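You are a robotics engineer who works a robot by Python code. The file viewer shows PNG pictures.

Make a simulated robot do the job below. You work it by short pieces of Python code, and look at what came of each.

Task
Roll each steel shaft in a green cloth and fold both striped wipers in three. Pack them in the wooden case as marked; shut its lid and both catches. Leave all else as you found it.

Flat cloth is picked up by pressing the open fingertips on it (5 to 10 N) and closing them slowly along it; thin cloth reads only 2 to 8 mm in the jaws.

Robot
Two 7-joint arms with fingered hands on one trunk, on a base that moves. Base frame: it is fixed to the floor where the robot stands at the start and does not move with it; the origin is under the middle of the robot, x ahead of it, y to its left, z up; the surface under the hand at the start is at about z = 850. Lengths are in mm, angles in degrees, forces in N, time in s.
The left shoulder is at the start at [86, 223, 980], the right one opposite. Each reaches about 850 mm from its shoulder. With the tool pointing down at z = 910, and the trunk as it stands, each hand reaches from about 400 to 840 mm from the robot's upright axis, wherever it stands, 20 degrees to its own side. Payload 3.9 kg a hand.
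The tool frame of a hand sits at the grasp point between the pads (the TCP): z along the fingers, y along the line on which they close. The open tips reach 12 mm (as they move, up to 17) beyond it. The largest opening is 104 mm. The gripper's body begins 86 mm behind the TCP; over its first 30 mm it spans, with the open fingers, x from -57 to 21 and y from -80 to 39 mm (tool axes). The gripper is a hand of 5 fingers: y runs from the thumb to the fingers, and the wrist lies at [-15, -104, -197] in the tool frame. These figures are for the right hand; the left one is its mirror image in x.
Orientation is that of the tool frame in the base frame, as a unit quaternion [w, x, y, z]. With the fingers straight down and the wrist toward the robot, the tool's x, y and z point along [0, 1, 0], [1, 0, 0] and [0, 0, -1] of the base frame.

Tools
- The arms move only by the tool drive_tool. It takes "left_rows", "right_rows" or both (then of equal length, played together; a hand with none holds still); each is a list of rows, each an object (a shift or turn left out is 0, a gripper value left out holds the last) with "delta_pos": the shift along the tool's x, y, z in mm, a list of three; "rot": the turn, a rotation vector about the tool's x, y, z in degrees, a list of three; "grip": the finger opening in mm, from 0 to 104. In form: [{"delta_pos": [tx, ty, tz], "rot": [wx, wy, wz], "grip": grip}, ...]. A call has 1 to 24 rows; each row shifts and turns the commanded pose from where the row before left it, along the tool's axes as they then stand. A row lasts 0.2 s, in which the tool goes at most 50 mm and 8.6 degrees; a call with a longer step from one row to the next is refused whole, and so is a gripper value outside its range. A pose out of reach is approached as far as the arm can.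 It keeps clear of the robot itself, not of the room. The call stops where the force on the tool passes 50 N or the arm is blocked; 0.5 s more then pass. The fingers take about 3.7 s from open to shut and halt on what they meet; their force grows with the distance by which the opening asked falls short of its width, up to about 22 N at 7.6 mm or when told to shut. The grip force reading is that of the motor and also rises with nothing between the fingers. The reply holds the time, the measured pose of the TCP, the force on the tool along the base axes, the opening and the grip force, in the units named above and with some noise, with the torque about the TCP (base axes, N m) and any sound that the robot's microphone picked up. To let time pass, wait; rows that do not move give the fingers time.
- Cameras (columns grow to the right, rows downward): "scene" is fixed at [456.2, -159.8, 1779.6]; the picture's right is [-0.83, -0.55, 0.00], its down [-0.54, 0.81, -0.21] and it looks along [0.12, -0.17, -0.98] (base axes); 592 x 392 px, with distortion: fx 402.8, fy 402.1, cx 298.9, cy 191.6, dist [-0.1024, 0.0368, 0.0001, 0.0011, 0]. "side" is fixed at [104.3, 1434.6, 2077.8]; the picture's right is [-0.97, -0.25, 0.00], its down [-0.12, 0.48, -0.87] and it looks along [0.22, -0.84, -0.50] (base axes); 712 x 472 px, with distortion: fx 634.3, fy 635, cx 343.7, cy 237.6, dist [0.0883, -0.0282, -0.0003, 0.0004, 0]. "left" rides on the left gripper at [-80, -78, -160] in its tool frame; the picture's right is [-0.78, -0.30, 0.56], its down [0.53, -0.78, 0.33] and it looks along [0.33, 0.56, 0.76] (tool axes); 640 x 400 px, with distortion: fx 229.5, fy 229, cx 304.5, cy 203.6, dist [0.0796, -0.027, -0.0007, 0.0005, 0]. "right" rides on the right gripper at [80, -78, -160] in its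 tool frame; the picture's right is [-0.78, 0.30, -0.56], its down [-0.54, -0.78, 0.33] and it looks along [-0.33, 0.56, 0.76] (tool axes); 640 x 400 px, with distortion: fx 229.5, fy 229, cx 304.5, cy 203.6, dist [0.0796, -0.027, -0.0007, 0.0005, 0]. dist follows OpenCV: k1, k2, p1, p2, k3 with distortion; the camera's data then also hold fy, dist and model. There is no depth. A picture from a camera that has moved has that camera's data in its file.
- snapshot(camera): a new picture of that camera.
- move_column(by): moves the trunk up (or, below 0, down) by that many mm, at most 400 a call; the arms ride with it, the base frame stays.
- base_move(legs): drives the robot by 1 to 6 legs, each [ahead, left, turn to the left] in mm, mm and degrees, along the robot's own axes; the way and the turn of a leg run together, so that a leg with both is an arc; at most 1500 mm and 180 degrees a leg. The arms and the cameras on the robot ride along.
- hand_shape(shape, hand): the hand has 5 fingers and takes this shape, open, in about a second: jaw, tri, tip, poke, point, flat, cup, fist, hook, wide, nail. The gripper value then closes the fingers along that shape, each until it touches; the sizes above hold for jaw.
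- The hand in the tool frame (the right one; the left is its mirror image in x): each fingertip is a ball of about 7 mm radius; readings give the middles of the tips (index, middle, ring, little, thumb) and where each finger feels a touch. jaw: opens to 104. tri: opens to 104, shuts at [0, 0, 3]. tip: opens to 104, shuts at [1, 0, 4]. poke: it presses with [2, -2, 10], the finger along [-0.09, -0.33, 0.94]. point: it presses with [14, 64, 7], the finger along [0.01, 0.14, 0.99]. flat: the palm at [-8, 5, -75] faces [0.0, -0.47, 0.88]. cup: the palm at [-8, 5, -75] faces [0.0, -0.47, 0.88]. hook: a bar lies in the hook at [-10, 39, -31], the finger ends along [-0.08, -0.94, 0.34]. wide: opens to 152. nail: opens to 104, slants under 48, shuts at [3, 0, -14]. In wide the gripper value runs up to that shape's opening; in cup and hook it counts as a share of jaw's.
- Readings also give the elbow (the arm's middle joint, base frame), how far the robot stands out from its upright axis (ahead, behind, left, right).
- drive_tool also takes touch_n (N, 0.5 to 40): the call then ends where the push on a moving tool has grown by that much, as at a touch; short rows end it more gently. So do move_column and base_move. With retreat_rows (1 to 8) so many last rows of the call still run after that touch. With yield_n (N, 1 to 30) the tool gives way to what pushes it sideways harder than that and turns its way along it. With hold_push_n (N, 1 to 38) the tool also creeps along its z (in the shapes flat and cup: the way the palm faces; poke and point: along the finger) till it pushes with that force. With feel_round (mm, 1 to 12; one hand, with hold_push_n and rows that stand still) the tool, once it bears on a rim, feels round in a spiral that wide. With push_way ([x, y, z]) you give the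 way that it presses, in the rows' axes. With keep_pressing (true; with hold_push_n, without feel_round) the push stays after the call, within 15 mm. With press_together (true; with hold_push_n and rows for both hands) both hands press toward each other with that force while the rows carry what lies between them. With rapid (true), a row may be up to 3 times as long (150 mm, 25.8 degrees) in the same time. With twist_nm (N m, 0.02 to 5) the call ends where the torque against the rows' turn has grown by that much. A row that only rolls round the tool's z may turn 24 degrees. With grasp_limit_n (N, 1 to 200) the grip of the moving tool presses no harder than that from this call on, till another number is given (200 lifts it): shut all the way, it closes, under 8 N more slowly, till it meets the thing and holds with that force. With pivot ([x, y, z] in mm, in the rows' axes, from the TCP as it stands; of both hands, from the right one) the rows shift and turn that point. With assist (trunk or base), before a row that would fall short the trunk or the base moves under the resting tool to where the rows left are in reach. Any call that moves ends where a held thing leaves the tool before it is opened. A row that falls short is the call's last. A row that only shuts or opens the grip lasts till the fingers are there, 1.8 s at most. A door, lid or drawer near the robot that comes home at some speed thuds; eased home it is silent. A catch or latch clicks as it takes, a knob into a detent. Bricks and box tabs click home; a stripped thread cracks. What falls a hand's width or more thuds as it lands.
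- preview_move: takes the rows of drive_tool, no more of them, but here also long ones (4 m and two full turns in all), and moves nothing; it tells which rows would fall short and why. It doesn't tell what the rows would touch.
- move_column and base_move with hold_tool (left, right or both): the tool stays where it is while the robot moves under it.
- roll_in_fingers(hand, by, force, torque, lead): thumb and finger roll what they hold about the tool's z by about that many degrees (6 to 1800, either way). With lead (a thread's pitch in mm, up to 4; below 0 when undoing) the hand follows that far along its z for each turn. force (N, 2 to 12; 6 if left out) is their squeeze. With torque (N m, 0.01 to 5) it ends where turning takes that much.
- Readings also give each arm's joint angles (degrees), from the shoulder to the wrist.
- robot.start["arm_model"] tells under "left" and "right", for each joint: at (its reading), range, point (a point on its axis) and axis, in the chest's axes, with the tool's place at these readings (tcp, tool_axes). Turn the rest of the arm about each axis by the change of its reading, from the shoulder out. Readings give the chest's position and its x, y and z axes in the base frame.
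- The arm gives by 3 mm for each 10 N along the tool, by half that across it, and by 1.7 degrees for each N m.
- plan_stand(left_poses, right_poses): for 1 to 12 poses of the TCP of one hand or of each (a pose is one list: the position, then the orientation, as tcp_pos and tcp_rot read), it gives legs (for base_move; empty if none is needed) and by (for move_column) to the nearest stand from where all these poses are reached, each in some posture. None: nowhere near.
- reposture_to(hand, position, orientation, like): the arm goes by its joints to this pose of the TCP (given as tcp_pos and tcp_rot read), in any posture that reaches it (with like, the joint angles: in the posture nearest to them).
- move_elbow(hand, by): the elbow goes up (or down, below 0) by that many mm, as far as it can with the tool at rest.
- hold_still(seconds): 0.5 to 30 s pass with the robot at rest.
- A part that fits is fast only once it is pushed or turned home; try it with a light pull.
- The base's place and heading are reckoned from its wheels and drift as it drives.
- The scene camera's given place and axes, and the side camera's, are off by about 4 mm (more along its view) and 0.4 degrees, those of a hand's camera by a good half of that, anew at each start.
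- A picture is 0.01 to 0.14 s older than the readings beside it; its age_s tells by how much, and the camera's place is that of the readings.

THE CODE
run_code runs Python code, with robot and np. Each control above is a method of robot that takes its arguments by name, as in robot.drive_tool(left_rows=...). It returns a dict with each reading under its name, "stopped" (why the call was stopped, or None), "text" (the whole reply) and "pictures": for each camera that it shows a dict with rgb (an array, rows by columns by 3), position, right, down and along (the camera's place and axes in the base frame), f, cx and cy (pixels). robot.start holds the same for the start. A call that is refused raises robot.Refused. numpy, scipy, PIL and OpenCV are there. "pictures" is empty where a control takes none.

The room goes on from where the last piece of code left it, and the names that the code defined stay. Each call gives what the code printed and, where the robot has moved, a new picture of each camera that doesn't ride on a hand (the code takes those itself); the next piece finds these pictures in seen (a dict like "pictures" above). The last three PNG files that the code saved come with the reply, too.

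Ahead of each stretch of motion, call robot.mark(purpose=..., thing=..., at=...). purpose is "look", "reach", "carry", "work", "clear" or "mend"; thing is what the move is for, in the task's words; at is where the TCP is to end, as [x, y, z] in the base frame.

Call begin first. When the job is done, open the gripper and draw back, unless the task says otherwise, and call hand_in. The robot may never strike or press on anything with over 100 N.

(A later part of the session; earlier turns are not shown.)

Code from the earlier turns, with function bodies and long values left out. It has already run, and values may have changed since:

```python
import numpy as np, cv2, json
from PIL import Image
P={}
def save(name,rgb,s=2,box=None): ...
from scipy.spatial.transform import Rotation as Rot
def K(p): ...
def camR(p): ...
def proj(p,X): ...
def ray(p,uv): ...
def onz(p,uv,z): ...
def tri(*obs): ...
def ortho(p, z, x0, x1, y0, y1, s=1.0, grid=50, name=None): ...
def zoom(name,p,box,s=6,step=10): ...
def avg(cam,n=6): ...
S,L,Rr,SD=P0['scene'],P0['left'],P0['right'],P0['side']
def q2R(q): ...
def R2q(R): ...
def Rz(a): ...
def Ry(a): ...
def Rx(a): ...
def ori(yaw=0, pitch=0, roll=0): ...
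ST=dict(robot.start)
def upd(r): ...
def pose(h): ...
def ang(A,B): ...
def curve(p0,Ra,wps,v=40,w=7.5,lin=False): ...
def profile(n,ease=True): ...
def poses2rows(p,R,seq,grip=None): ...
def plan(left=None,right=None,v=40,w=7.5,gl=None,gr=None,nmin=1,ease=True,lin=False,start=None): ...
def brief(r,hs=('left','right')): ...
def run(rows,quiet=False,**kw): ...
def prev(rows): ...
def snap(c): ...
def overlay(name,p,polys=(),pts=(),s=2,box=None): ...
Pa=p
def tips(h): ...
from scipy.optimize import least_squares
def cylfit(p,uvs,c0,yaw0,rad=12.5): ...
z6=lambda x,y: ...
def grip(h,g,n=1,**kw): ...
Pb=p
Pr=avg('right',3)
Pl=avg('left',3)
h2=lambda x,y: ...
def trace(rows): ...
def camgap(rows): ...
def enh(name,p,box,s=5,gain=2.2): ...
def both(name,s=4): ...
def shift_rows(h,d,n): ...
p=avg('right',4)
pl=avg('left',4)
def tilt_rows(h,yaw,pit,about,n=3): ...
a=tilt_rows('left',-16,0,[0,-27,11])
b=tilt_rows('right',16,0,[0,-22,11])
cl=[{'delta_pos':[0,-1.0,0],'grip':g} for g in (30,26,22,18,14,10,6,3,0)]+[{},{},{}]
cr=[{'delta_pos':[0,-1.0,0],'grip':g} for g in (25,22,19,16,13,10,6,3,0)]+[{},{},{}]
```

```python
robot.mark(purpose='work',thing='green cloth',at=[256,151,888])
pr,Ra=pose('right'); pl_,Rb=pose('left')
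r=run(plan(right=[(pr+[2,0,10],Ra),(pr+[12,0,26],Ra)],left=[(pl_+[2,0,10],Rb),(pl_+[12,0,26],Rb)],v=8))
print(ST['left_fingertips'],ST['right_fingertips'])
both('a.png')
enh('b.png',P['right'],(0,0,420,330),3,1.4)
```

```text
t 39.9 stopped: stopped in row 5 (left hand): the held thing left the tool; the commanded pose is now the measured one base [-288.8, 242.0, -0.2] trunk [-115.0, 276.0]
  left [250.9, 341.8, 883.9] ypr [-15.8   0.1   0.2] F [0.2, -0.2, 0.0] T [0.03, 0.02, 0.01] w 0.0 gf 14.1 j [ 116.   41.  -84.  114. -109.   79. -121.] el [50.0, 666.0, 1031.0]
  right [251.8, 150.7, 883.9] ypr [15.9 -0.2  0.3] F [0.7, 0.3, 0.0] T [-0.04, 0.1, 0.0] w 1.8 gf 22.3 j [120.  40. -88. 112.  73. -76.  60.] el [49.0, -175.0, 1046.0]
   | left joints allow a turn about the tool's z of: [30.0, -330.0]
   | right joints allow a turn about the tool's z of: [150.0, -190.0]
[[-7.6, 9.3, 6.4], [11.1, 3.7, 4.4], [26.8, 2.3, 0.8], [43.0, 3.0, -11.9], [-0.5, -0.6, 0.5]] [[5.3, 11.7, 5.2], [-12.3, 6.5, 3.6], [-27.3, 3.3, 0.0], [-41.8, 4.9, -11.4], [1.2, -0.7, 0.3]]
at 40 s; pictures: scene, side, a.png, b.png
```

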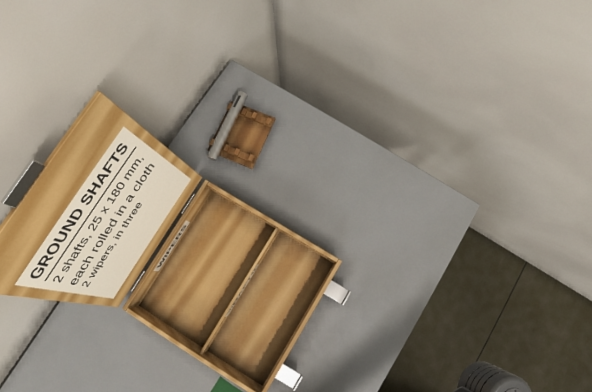

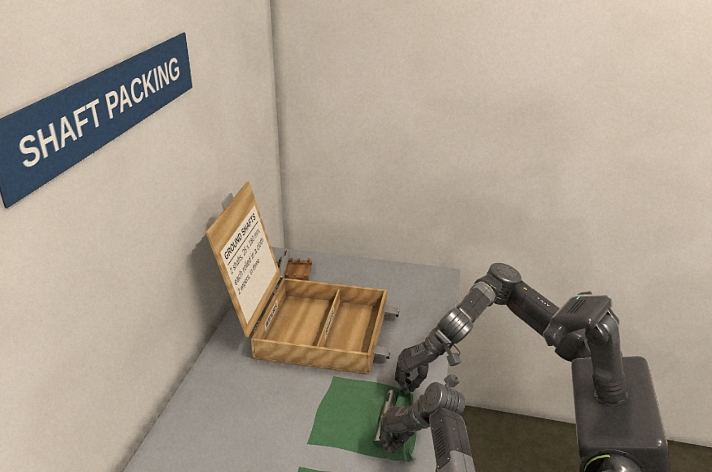

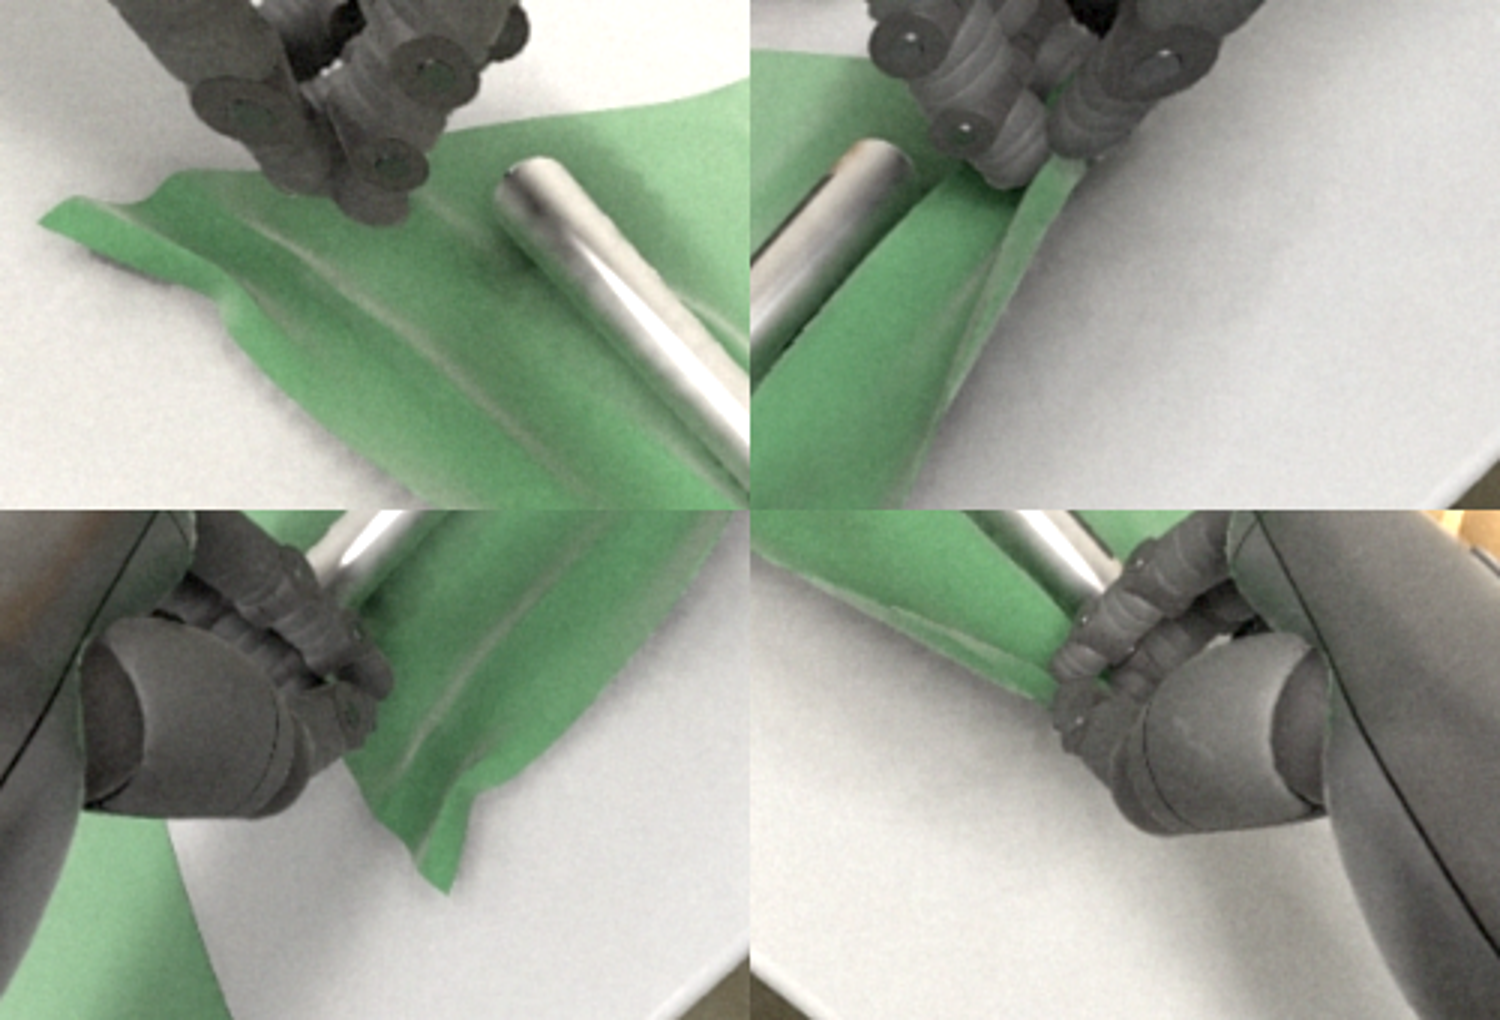

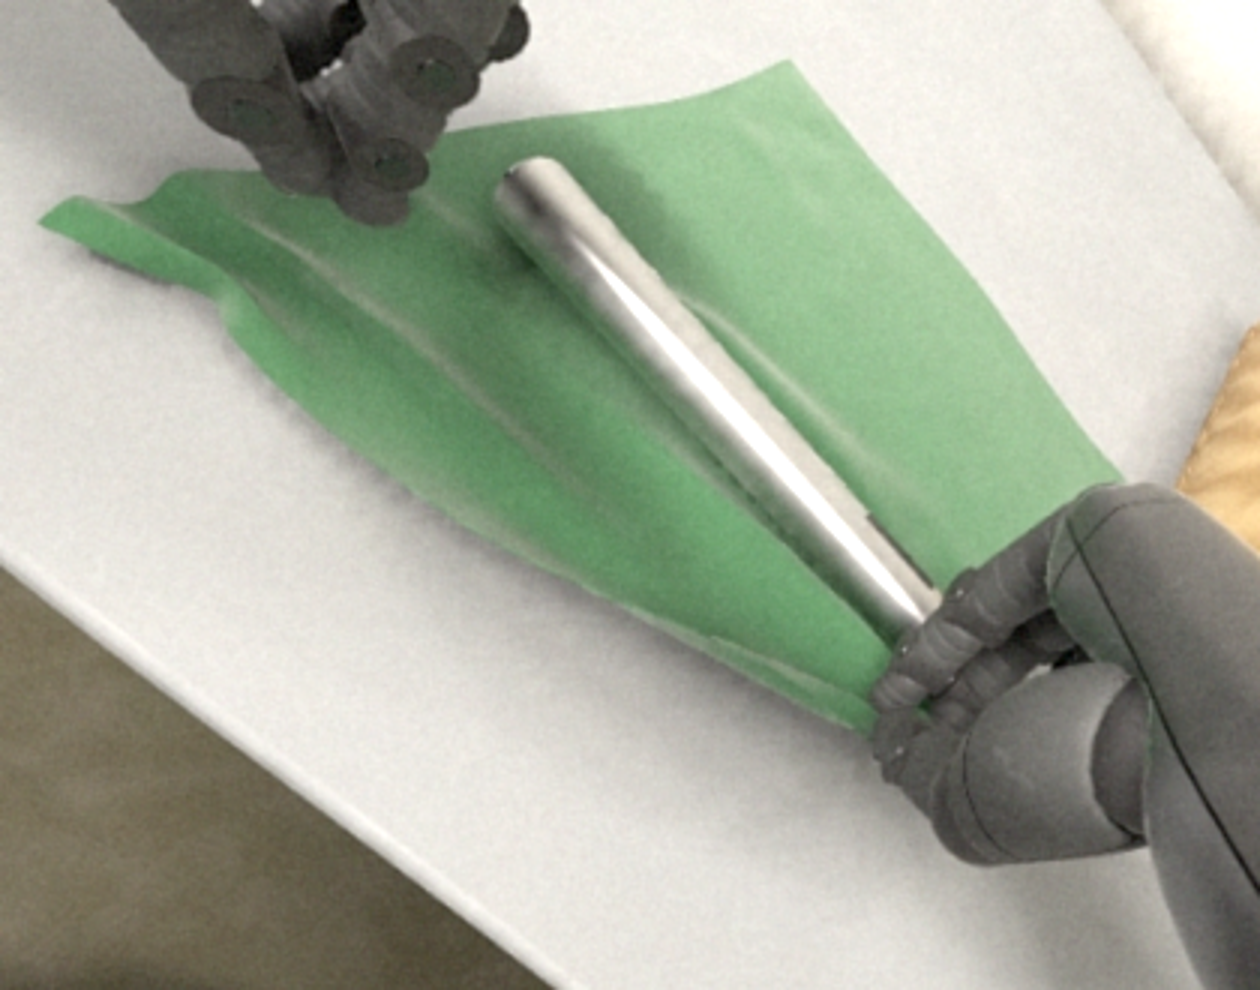

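```python
Q1r,Q1l=p,pl   # t=33.7
Q2r,Q2l=avg('right',5),avg('left',5)
def green(p):
    a=np.asarray(p['rgb']).astype(np.float32); return (a[...,1]-.5*(a[...,0]+a[...,2]))/(a.mean(2)+10)
def sub(p,uv,f=green,w=4):
    c=np.array([[uv]],np.float32); g=cv2.GaussianBlur(f(p),(0,0),.6)
    cv2.cornerSubPix(g,c,(w,w),(-1,-1),(3,50,1e-3)); return tuple(c[0,0].astype(float))
t3=lambda x,y,o=(0,0):(x/3-.5+o[0],y/3-.5+o[1])
OBS={ # name: (z or None, [(cam,pic,uv)])
 'nr':(852,[('right',Pr,sub(Pr,h2(496,687))),('left',Pl,sub(Pl,h2(1257,130)))]),
 'fr':(852,[('right',Pr,sub(Pr,h2(623,359))),('left',Pl,sub(Pl,h2(861,54))),('left',Q1l,sub(Q1l,t3(407,57,(210,0))))]),
 'fl':(852,[('right',Pr,sub(Pr,h2(369,172))),('left',Pl,sub(Pl,h2(673,266))),('right',Q1r,sub(Q1r,t3(793,81)))]),
 'c2':(None,[('right',Pr,sub(Pr,h2(266,103))),('left',Pl,sub(Pl,h2(631,318)))]),
 'sh':(None,[('right',Pr,h2(408,356)),('left',Pl,h2(928,75))]),
 'casebl':(850,[('left',Pl,h2(709,14)),('left',Q1l,t3(216,27,(210,0)))]),
 'A':(None,[('right',Rr,(247.5,63)),('left',L,(445,70)),('right',Pa,(148.5,105.5))]),
 'B':(None,[('right',Rr,(260.5,128)),('left',L,(540,76)),('right',Pa,z6(85,693)),('right',Pb,(120+274/4-.5,120+500/4-.5))]),
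 'C':(None,[('right',Rr,(267,89.5)),('left',L,(469,55.5)),('right',Pa,(215.8,162.3)),('right',Pb,(238.3,130.5))]),
 'D':(None,[('right',Rr,(261.5,109)),('left',L,(508.5,67.5)),('right',Pa,(178.7,208.2))]),
}
def corr(p,c):
    R=camR(p); q=dict(p); Rn=Rot.from_rotvec(np.radians(c[3:6])).as_matrix()@R
    q['position']=np.array(p['position'])+R.T@c[:3]; q['right'],q['down'],q['along']=Rn; return q
names=list(OBS)
X0=np.concatenate([tri(*[(o[1],o[2]) for o in OBS[n][1]])[0] for n in names])
def res(x):
    C={'left':x[:6],'right':x[6:12]}; out=[x[0:3]/2.,x[3:6]/.25,x[6:9]/2.,x[9:12]/.25]
    for i,n in enumerate(names):
        X=x[12+3*i:15+3*i]
        if OBS[n][0]: out.append([(X[2]-OBS[n][0])/1.5])
        for c,pp,uv in OBS[n][1]: out.append((proj(corr(pp,C[c]),X)[0]-uv)/.7)
    return np.concatenate(out)
s=least_squares(res,np.r_[np.zeros(12),X0],loss='soft_l1')
print(s.x[:12].round(2),np.abs(s.fun).max(),s.cost)
for i,n in enumerate(names): print(n,s.x[12+3*i:15+3*i].round(1))
CAL={'left':s.x[:6].copy(),'right':s.x[6:12].copy()}
a=overlay(None,corr(Q2r,CAL['right']),pts=list(tips('left'))+list(tips('right')),s=3,box=(0,0,380,320))
b=overlay(None,corr(Q2l,CAL['left']),pts=list(tips('left'))+list(tips('right')),s=3,box=(240,0,620,320))
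Image.fromarray(a).save('a.png');Image.fromarray(b).save('b.png')
```

```text
[-0.8   2.57  2.31  0.17 -0.12  0.15  2.1   0.96 -1.74 -0.21  0.01  0.08] 2.4998205194992806 11.722276910750425
nr [200.9 119.5 851.7]
fr [483.6 119.4 851.9]
fl [479.8 371.7 851.7]
c2 [477.2 444.1 848.3]
sh [ 278.1  262.7 1011.6]
casebl [737.7 103.7 850.6]
A [ 741.5 -219.7  923.8]
B [ 685.4 -309.4  857.3]
C [ 773.1 -272.3  882.9]
D [ 710.8 -284.9  882.2]
at 40 s; pictures: a.png, b.png
```

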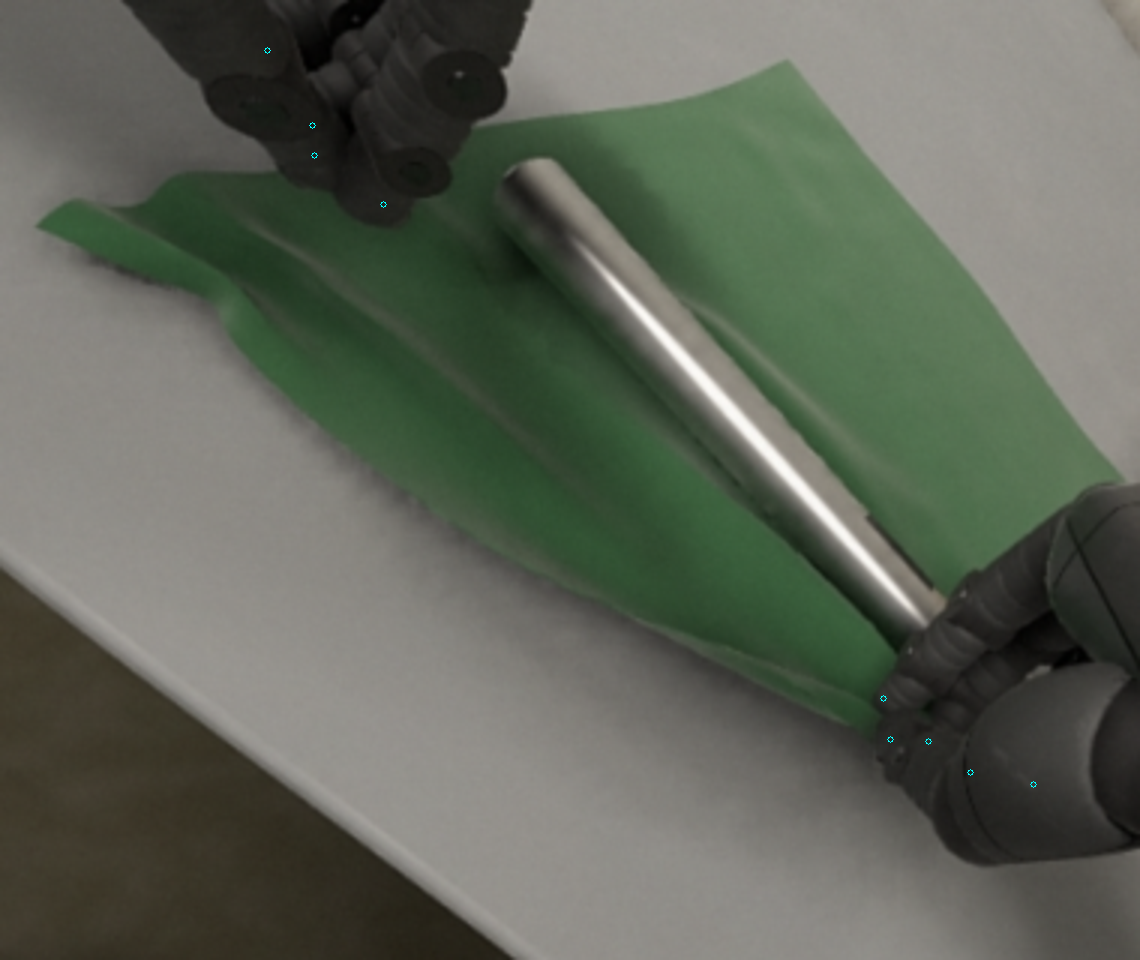

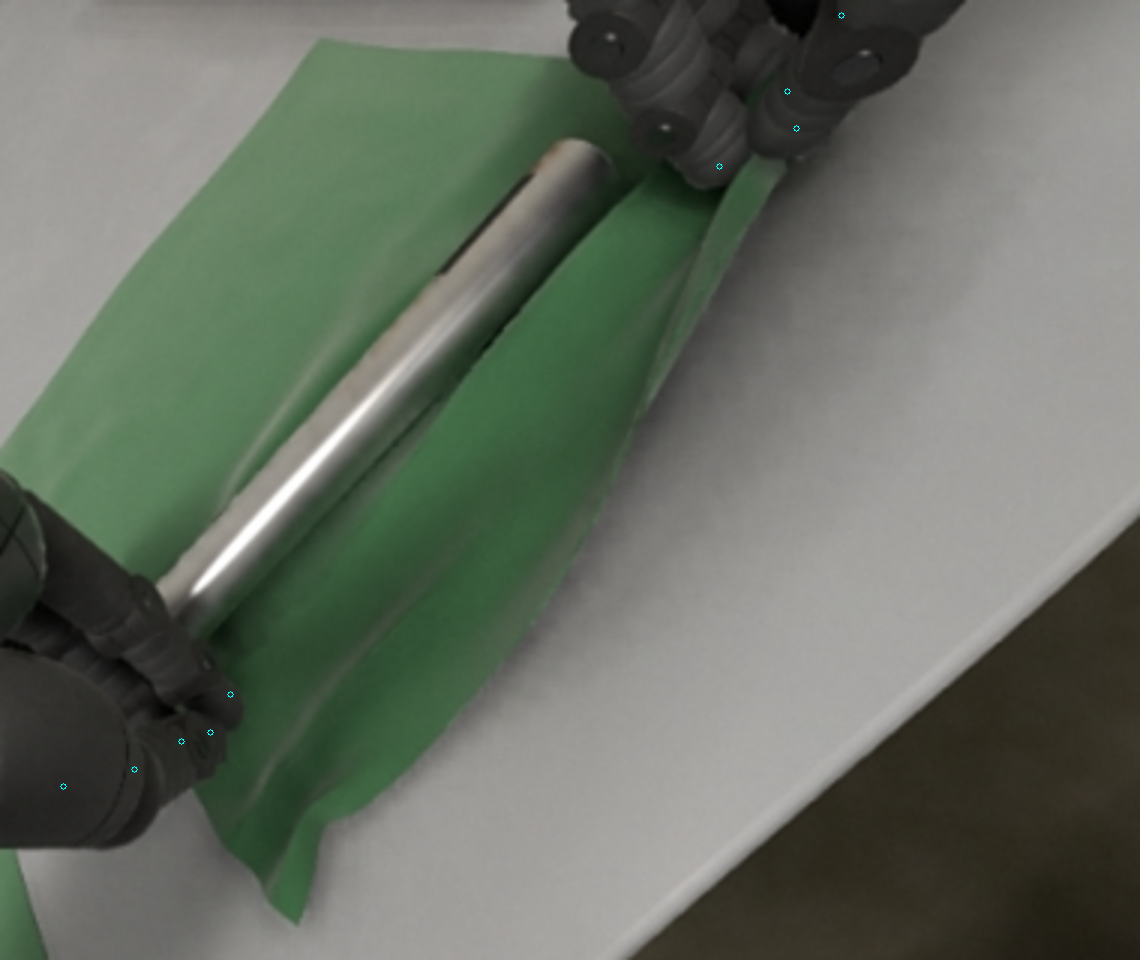

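```python
def snap(c,n=1):
    p=avg(c,n) if n>1 else robot.snapshot(camera=c)['pictures'][c]
    if c in CAL: p=corr(p,CAL[c])
    P[c]=p; return p
A,B=corr(Q2r,CAL['right']),corr(Q2l,CAL['left'])
o=(240,0)
print('corner',tri((A,t3(37,226)),(B,t3(297,924,o))))
print('notch',tri((A,t3(218,305)),(B,t3(325,825,o))))
def match_curve(A,ca,B,cb):
    ca=np.array(ca,float); cb=np.array(cb,float)
    dense=np.concatenate([np.linspace(cb[i],cb[i+1],40) for i in range(len(cb)-1)])
    out=[]
    for u in ca:
        rs=[tri((A,tuple(u)),(B,tuple(v))) for v in dense]
        k=int(np.argmin([x[1][0] for x in rs])); out.append((rs[k][0],rs[k][1][0]))
    return out
ca=[t3(*x) for x in [(100,253),(160,278),(228,335),(280,392),(350,452),(430,512),(520,568),(620,612)]]
cb=[t3(*x,o) for x in [(297,924),(312,880),(325,825),(360,812),(420,762),(480,690),(545,605),(600,510),(640,420),(700,315),(785,175)]]
for x in match_curve(A,ca,B,cb): print(x)
print('shaft ends',onz(A,t3(520,185),864.5).round(),onz(B,t3(585,160,o),864.5).round())
a=ortho(A,853,170,350,100,410,2.4,20); b=ortho(B,853,170,350,100,410,2.4,20)
Image.fromarray(np.vstack([b,a])).save('c.png')
```

```text
corner (array([207.5, 363.4, 853.2]), array([0.1, 0.1]))
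notch (array([225. , 342.8, 843.6]), array([0.2, 0.2]))
(array([212.2, 353.8, 853.8]), np.float64(0.0))
(array([217.8, 346.8, 851.6]), np.float64(0.0))
(array([234.6, 360.8, 804.1]), np.float64(0.0))
(array([266. , 399.2, 700.5]), np.float64(0.0))
(array([245.4, 334.7, 768. ]), np.float64(0.0))
(array([222.8, 277.3, 844.9]), np.float64(0.0))
(array([224.9, 251.6, 853.7]), np.float64(0.0))
(array([229.3, 225.9, 867.4]), np.float64(0.0))
shaft ends [303. 338. 864.] [306. 153. 864.]
at 40 s; pictures: c.png
```

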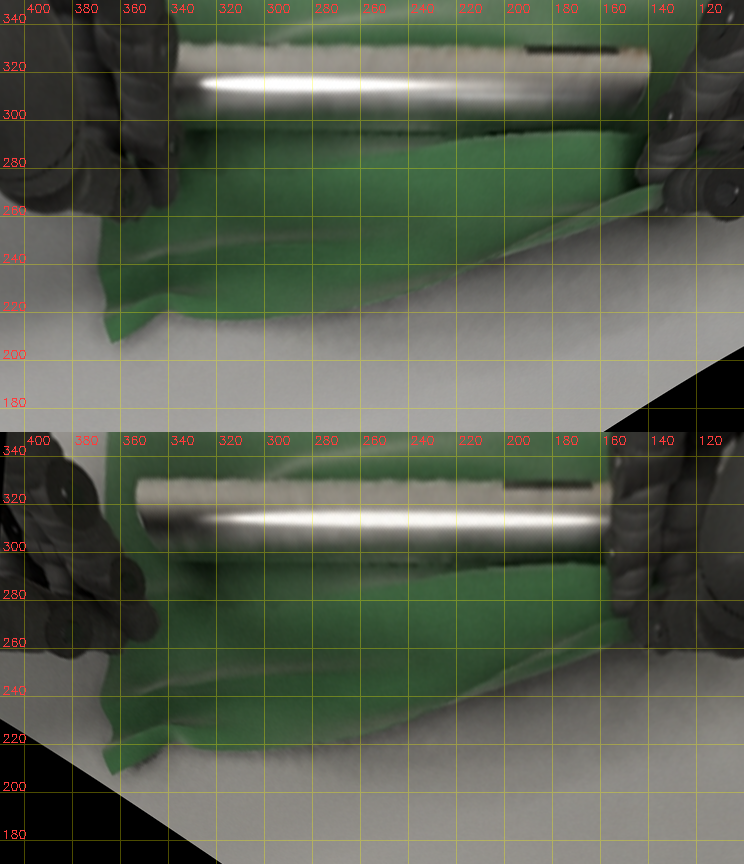

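```python
robot.mark(purpose='mend',thing='green cloth',at=[239,331,863])
RL=ori(-20,1.5); tl=np.array([212,340,863.5])-RL@np.array([0,-28.7,3.2]); print(tl)
pl_,Rb=pose('left')
rows=plan(left=[(tl+[0,0,14],RL),(tl,RL)],v=5,w=2,gl=42,nmin=8)
r=run(rows)
r=run({'left_rows':[{'delta_pos':[0,0,2.5]},{},{},{},{}]},hold_push_n=5)
print(tips('left').round(1))
both('a.png')
```

```text
[238.88122204 330.21603532 867.45018186]
t 42.6 stopped: None base [-288.8, 242.0, -0.2] trunk [-115.0, 276.0]
  left [238.6, 330.3, 867.6] ypr [-20.2   1.5  -0.1] F [-0.1, 0.0, 0.2] T [0.01, -0.02, 0.01] w 41.4 gf 0.1 j [ 114.   42.  -84.  117. -111.   76. -122.] el [49.0, 669.0, 1020.0]
   | left joints allow a turn about the tool's z of: [30.0, -320.0]
t 44.2 stopped: None base [-288.9, 242.0, -0.2] trunk [-115.0, 276.0]
  left [238.7, 330.0, 862.4] ypr [-20.4   1.3  -0.2] F [-1.1, 0.1, 3.8] T [0.05, 0.15, 0.01] w 43.0 gf 0.0 j [ 113.   42.  -84.  117. -112.   76. -122.] el [50.0, 669.0, 1017.0]
   | left_mean force: [-0.61, 0.13, 4.99]
   | left_touch: [-, -, -, -, [-4.7, -32.8, 12.4]]
   | right_mean force: [0.55, 0.46, 0.11]
   | left joints allow a turn about the tool's z of: [30.0, -320.0]
[[263.3 313.9 858.7]
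 [268.9 330.8 860. ]
 [274.7 346.2 861.8]
 [281.5 359.4 874.8]
 [210.3 340.2 858.9]]
at 44 s; pictures: scene, side, a.png
```

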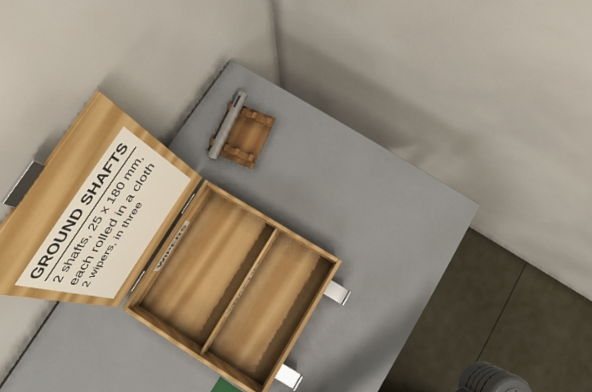

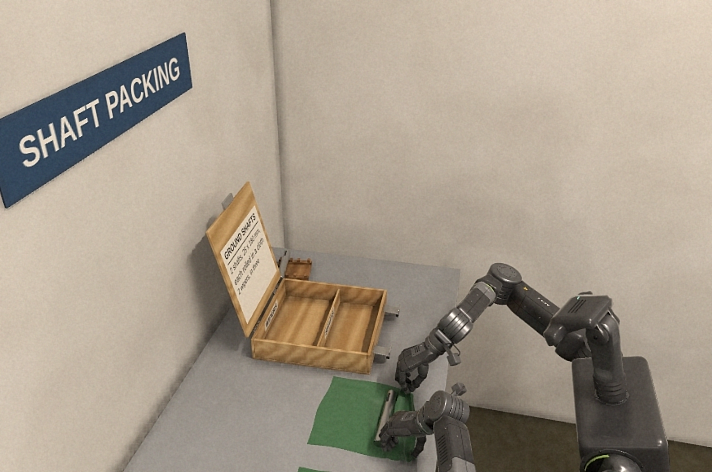

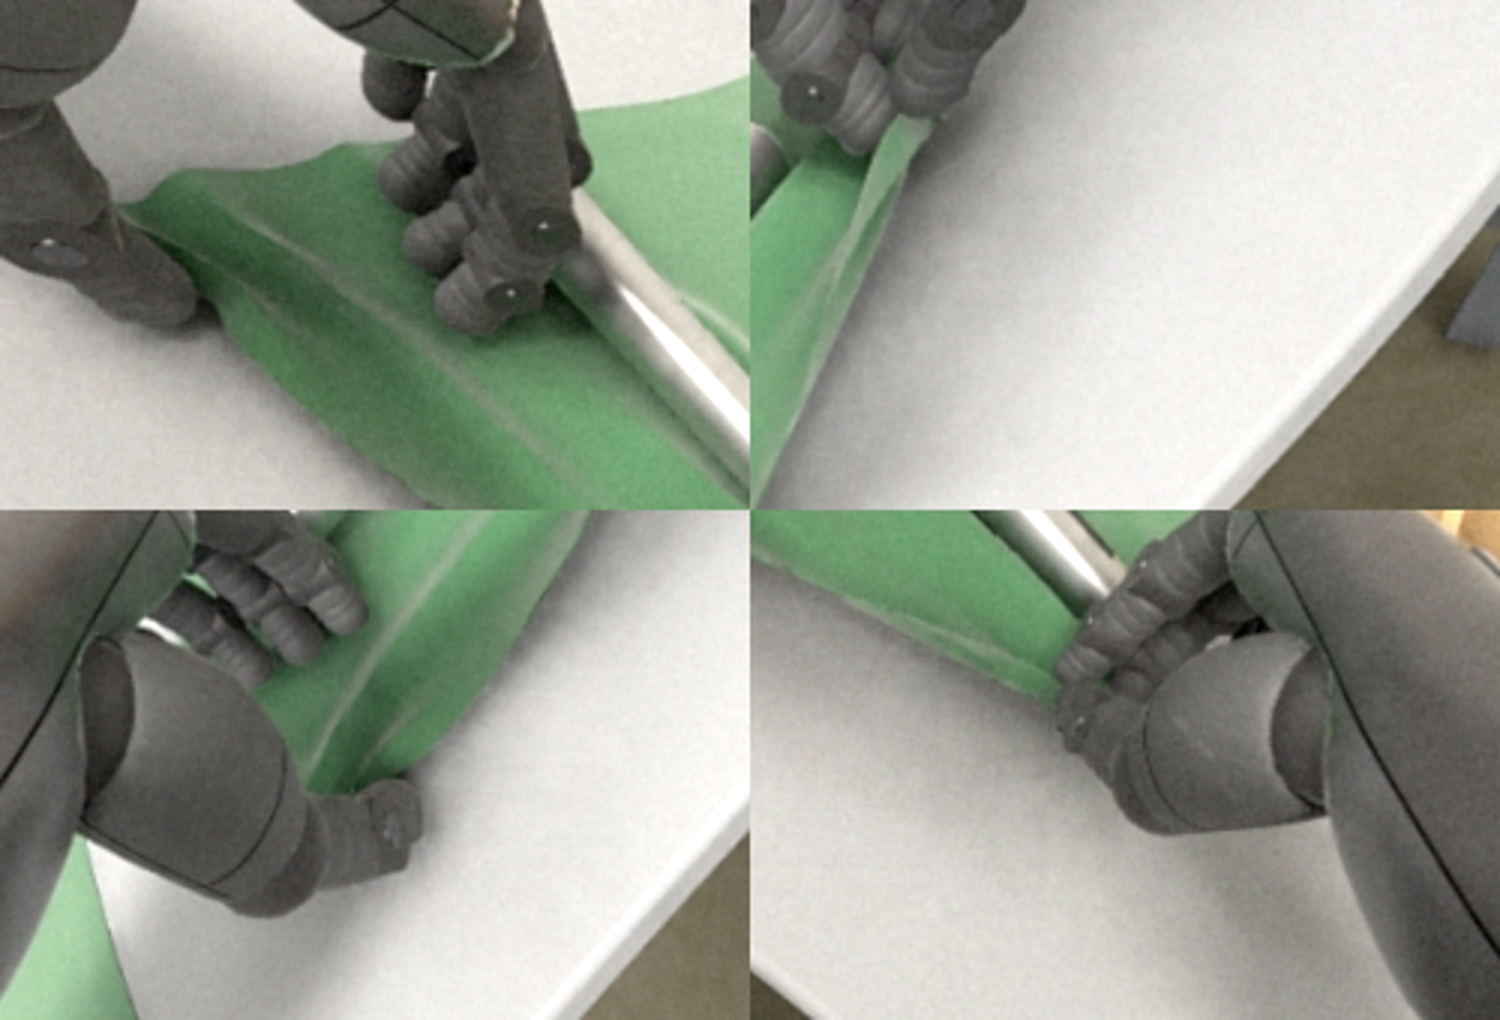

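```python
cl=[{'delta_pos':[0,2.0,0],'grip':g} for g in (38,34,30,26,22,18)]+[{}]
r=run({'left_rows':cl},hold_push_n=5,grasp_limit_n=10)
print(ST['left_fingertips'])
both('a.png')
```

```text
t 46.1 stopped: None base [-288.8, 242.0, -0.2] trunk [-115.0, 276.0]
  left [250.9, 325.6, 860.7] ypr [-20.4   1.7  -0.1] F [0.9, -0.7, 5.7] T [0.02, -0.06, 0.03] w 14.7 gf 2.4 j [ 113.   40.  -84.  115. -113.   75. -123.] el [54.0, 663.0, 1016.0]
   | left_touch: [-, -, -, -, [-4.5, -9.9, 10.0]]
   | left joints allow a turn about the tool's z of: [30.0, -320.0]
[[-6.8, 9.7, 2.6], [10.8, 12.3, 2.9], [26.7, 10.8, 1.2], [43.9, 11.9, -11.9], [-1.0, -8.8, 0.8]]
at 46 s; pictures: scene, side, a.png
```

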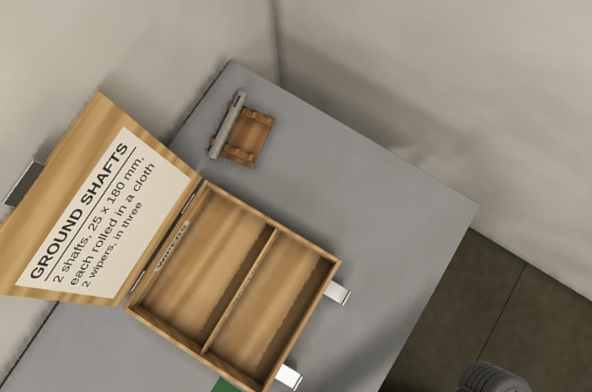

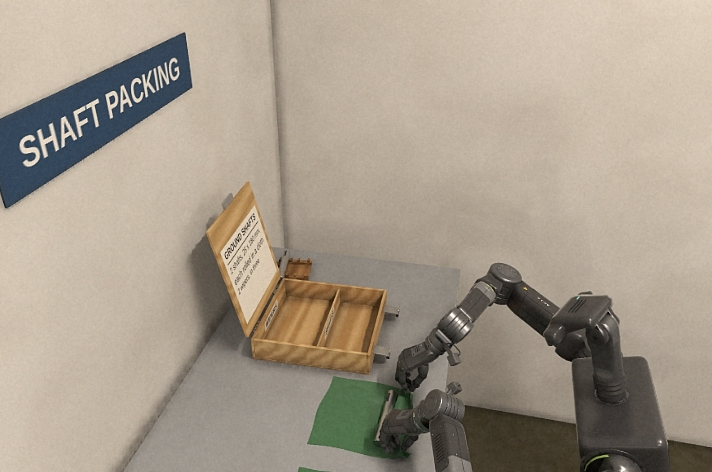

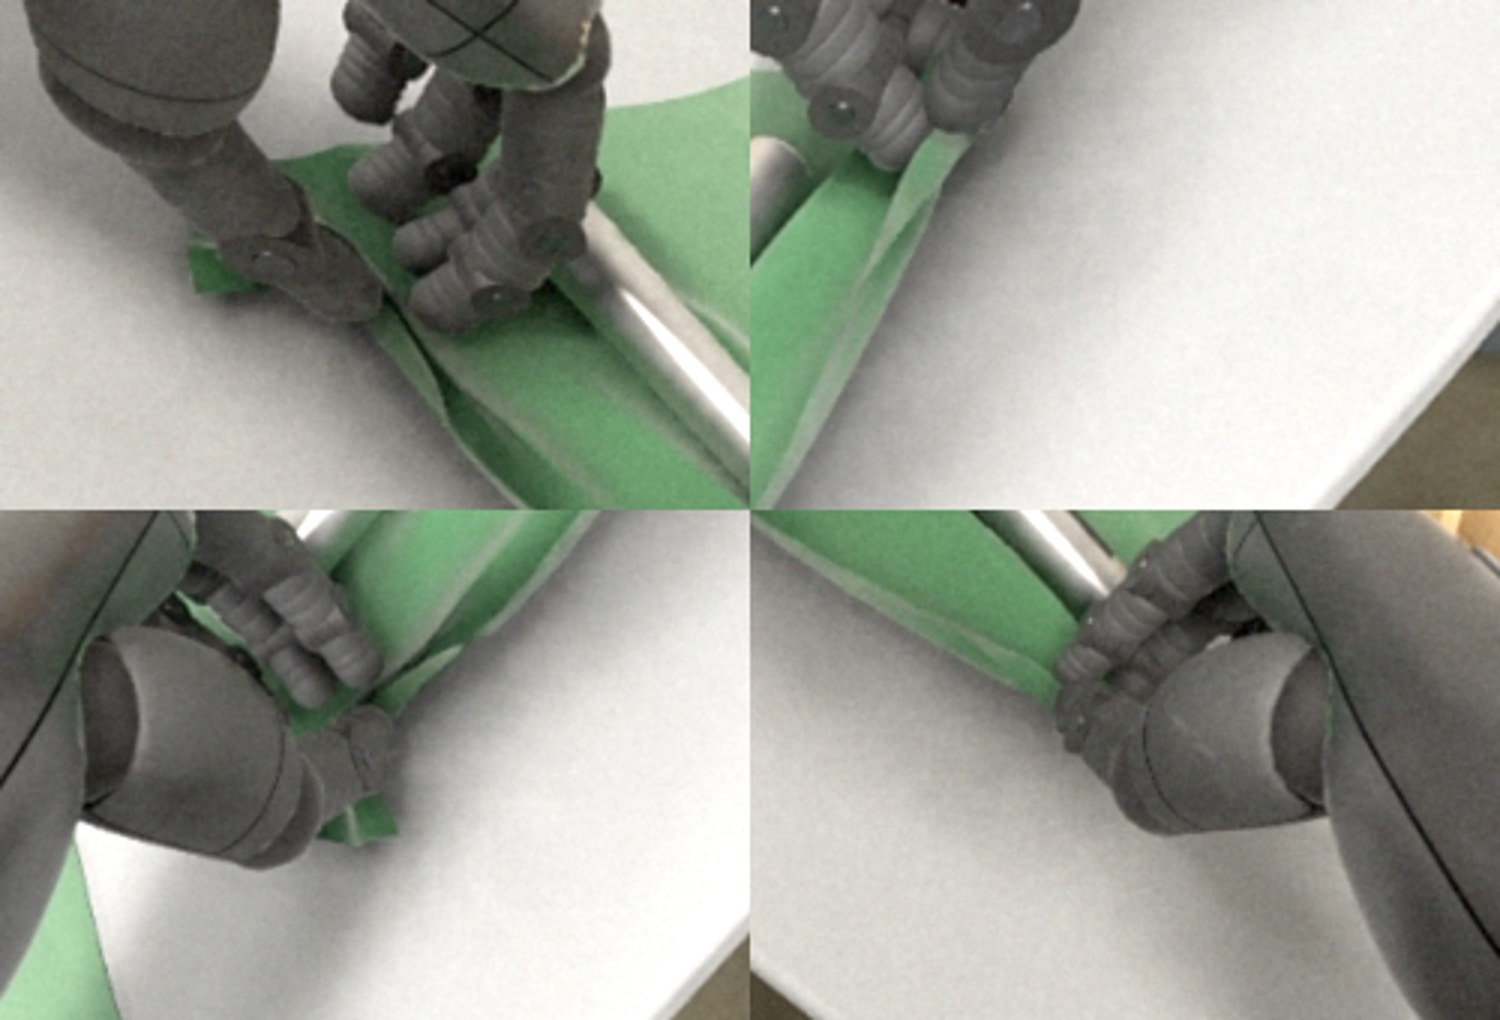

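```python
r=run({'left_rows':[{'grip':12},{'grip':6},{'grip':0},{},{}]},hold_push_n=5,grasp_limit_n=9)
print(ST['left_fingertips'])
robot.mark(purpose='work',thing='green cloth',at=[254,326,884])
pl_,Rb=pose('left')
r=run(plan(left=[(pl_+[1,0,8],Rb),(pl_+[4,2,22],Rb)],v=6))
print(ST['left_fingertips'])
both('a.png')
```

```text
t 48.0 stopped: None base [-288.8, 242.0, -0.2] trunk [-115.0, 276.0]
  left [250.8, 325.6, 861.6] ypr [-20.2   1.7  -0.1] F [0.3, -1.0, 6.0] T [-0.05, -0.07, 0.03] w 6.2 gf 9.0 j [ 113.   40.  -84.  115. -113.   75. -123.] el [54.0, 663.0, 1016.0]
   | left_mean force: [1.02, -0.19, 5.34]
   | right_mean force: [0.22, 0.33, 0.25]
   | left joints allow a turn about the tool's z of: [30.0, -320.0]
[[-5.7, 8.7, 4.1], [11.4, 7.3, 3.2], [26.9, 5.6, 1.4], [41.8, 7.1, -12.6], [-0.7, -5.8, 0.8]]
t 49.5 stopped: None base [-288.8, 242.0, -0.2] trunk [-115.0, 276.0]
  left [254.8, 327.8, 881.0] ypr [-20.4   1.7  -0.1] F [0.4, -0.3, -0.2] T [0.0, 0.0, 0.02] w 3.9 gf 9.4 j [ 114.   40.  -83.  113. -110.   76. -124.] el [54.0, 662.0, 1025.0]
   | left joints allow a turn about the tool's z of: [30.0, -320.0]
[[-5.7, 8.7, 4.1], [10.9, 5.5, 3.3], [26.8, 3.2, -0.2], [42.9, 4.6, -11.8], [-0.7, -5.8, 0.8]]
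at 50 s; pictures: scene, side, a.png
```

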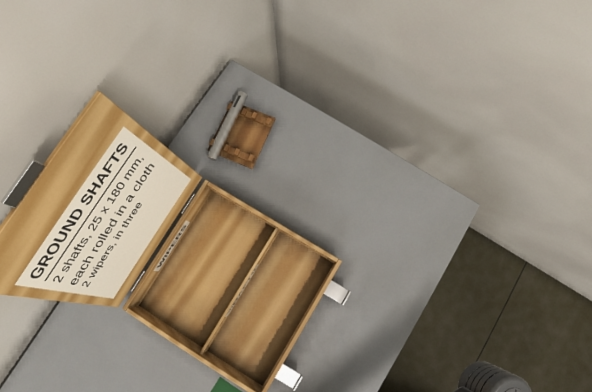

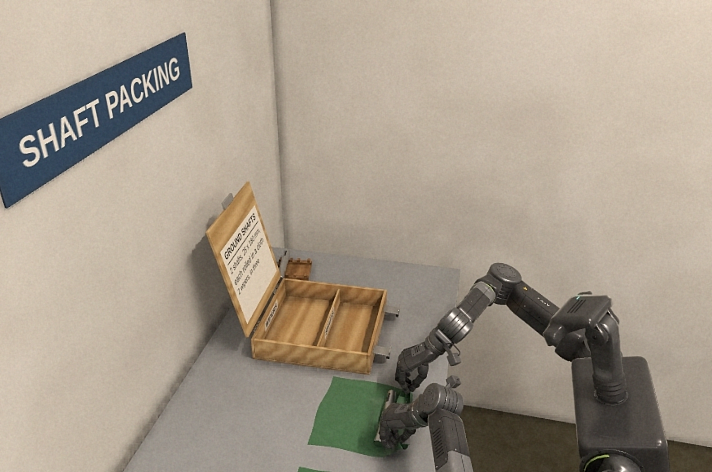

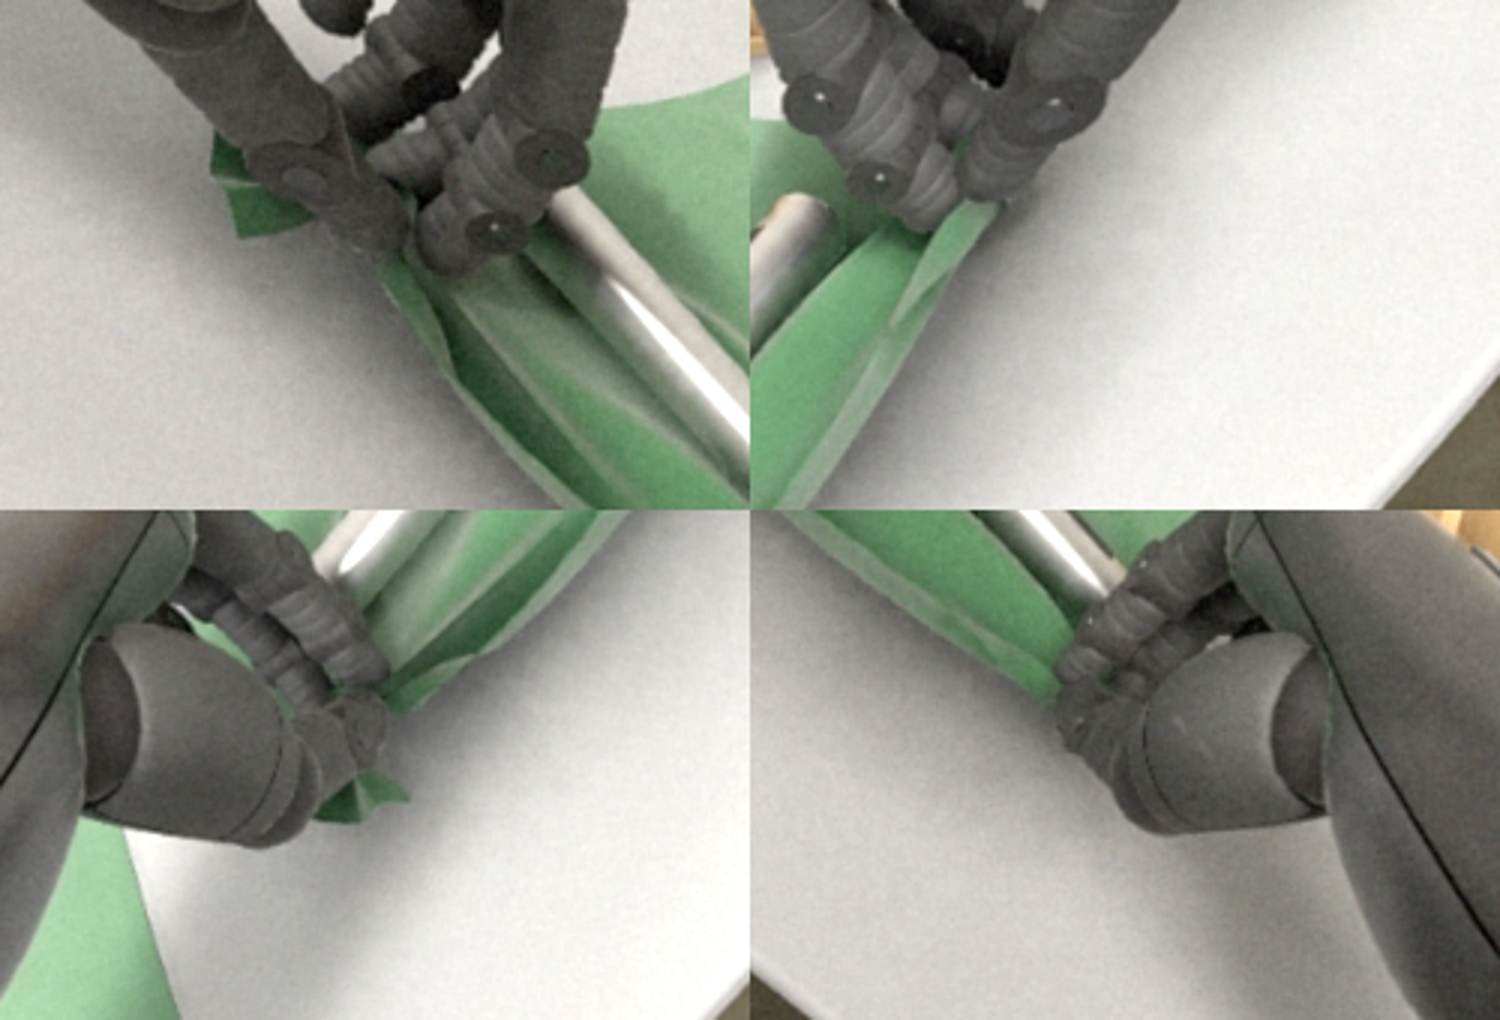

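```python
robot.mark(purpose='work',thing='green cloth',at=[305,151,894])
rows=plan(right=[([276,150,893],ori(16,-4)),([305,149,894],ori(16,-10))],left=[([277,329,892],ori(-20,-4)),([303,330,893],ori(-20,-10))],v=8,w=2.5)
r=run(rows)
print(ST['left_fingertips'],ST['right_fingertips'])
p=snap('right',2); pl=snap('left',2)
enh('a.png',p,(0,0,420,330),3,1.4); enh('b.png',pl,(210,0,640,330),3,1.4)
```

```text
t 51.8 stopped: None base [-288.8, 242.0, -0.2] trunk [-115.0, 276.0]
  left [302.5, 330.4, 892.5] ypr [-19.9 -10.    0.4] F [-0.1, -0.5, 0.1] T [0.04, -0.02, 0.03] w 3.9 gf 8.7 j [ 116.   31.  -83.   90.  -98.   82. -139.] el [81.0, 616.0, 1038.0]
  right [304.8, 148.8, 894.3] ypr [15.8 -9.9 -0.2] F [0.0, 1.0, 1.0] T [-0.13, 0.05, -0.04] w 1.6 gf 22.1 j [119.  31. -87.  90.  83. -81.  44.] el [76.0, -133.0, 1052.0]
   | left joints allow a turn about the tool's z of: [20.0, -120.0]
   | right joints allow a turn about the tool's z of: [110.0, -100.0]
[[-5.7, 8.7, 4.1], [10.9, 5.5, 3.3], [26.8, 3.2, -0.2], [42.9, 4.6, -11.8], [-0.7, -5.8, 0.8]] [[3.0, 10.6, 4.3], [-12.3, 6.5, 3.6], [-27.3, 3.3, 0.0], [-41.9, 3.6, -11.8], [-0.4, 1.5, -0.3]]
at 52 s; pictures: scene, side, a.png, b.png
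```

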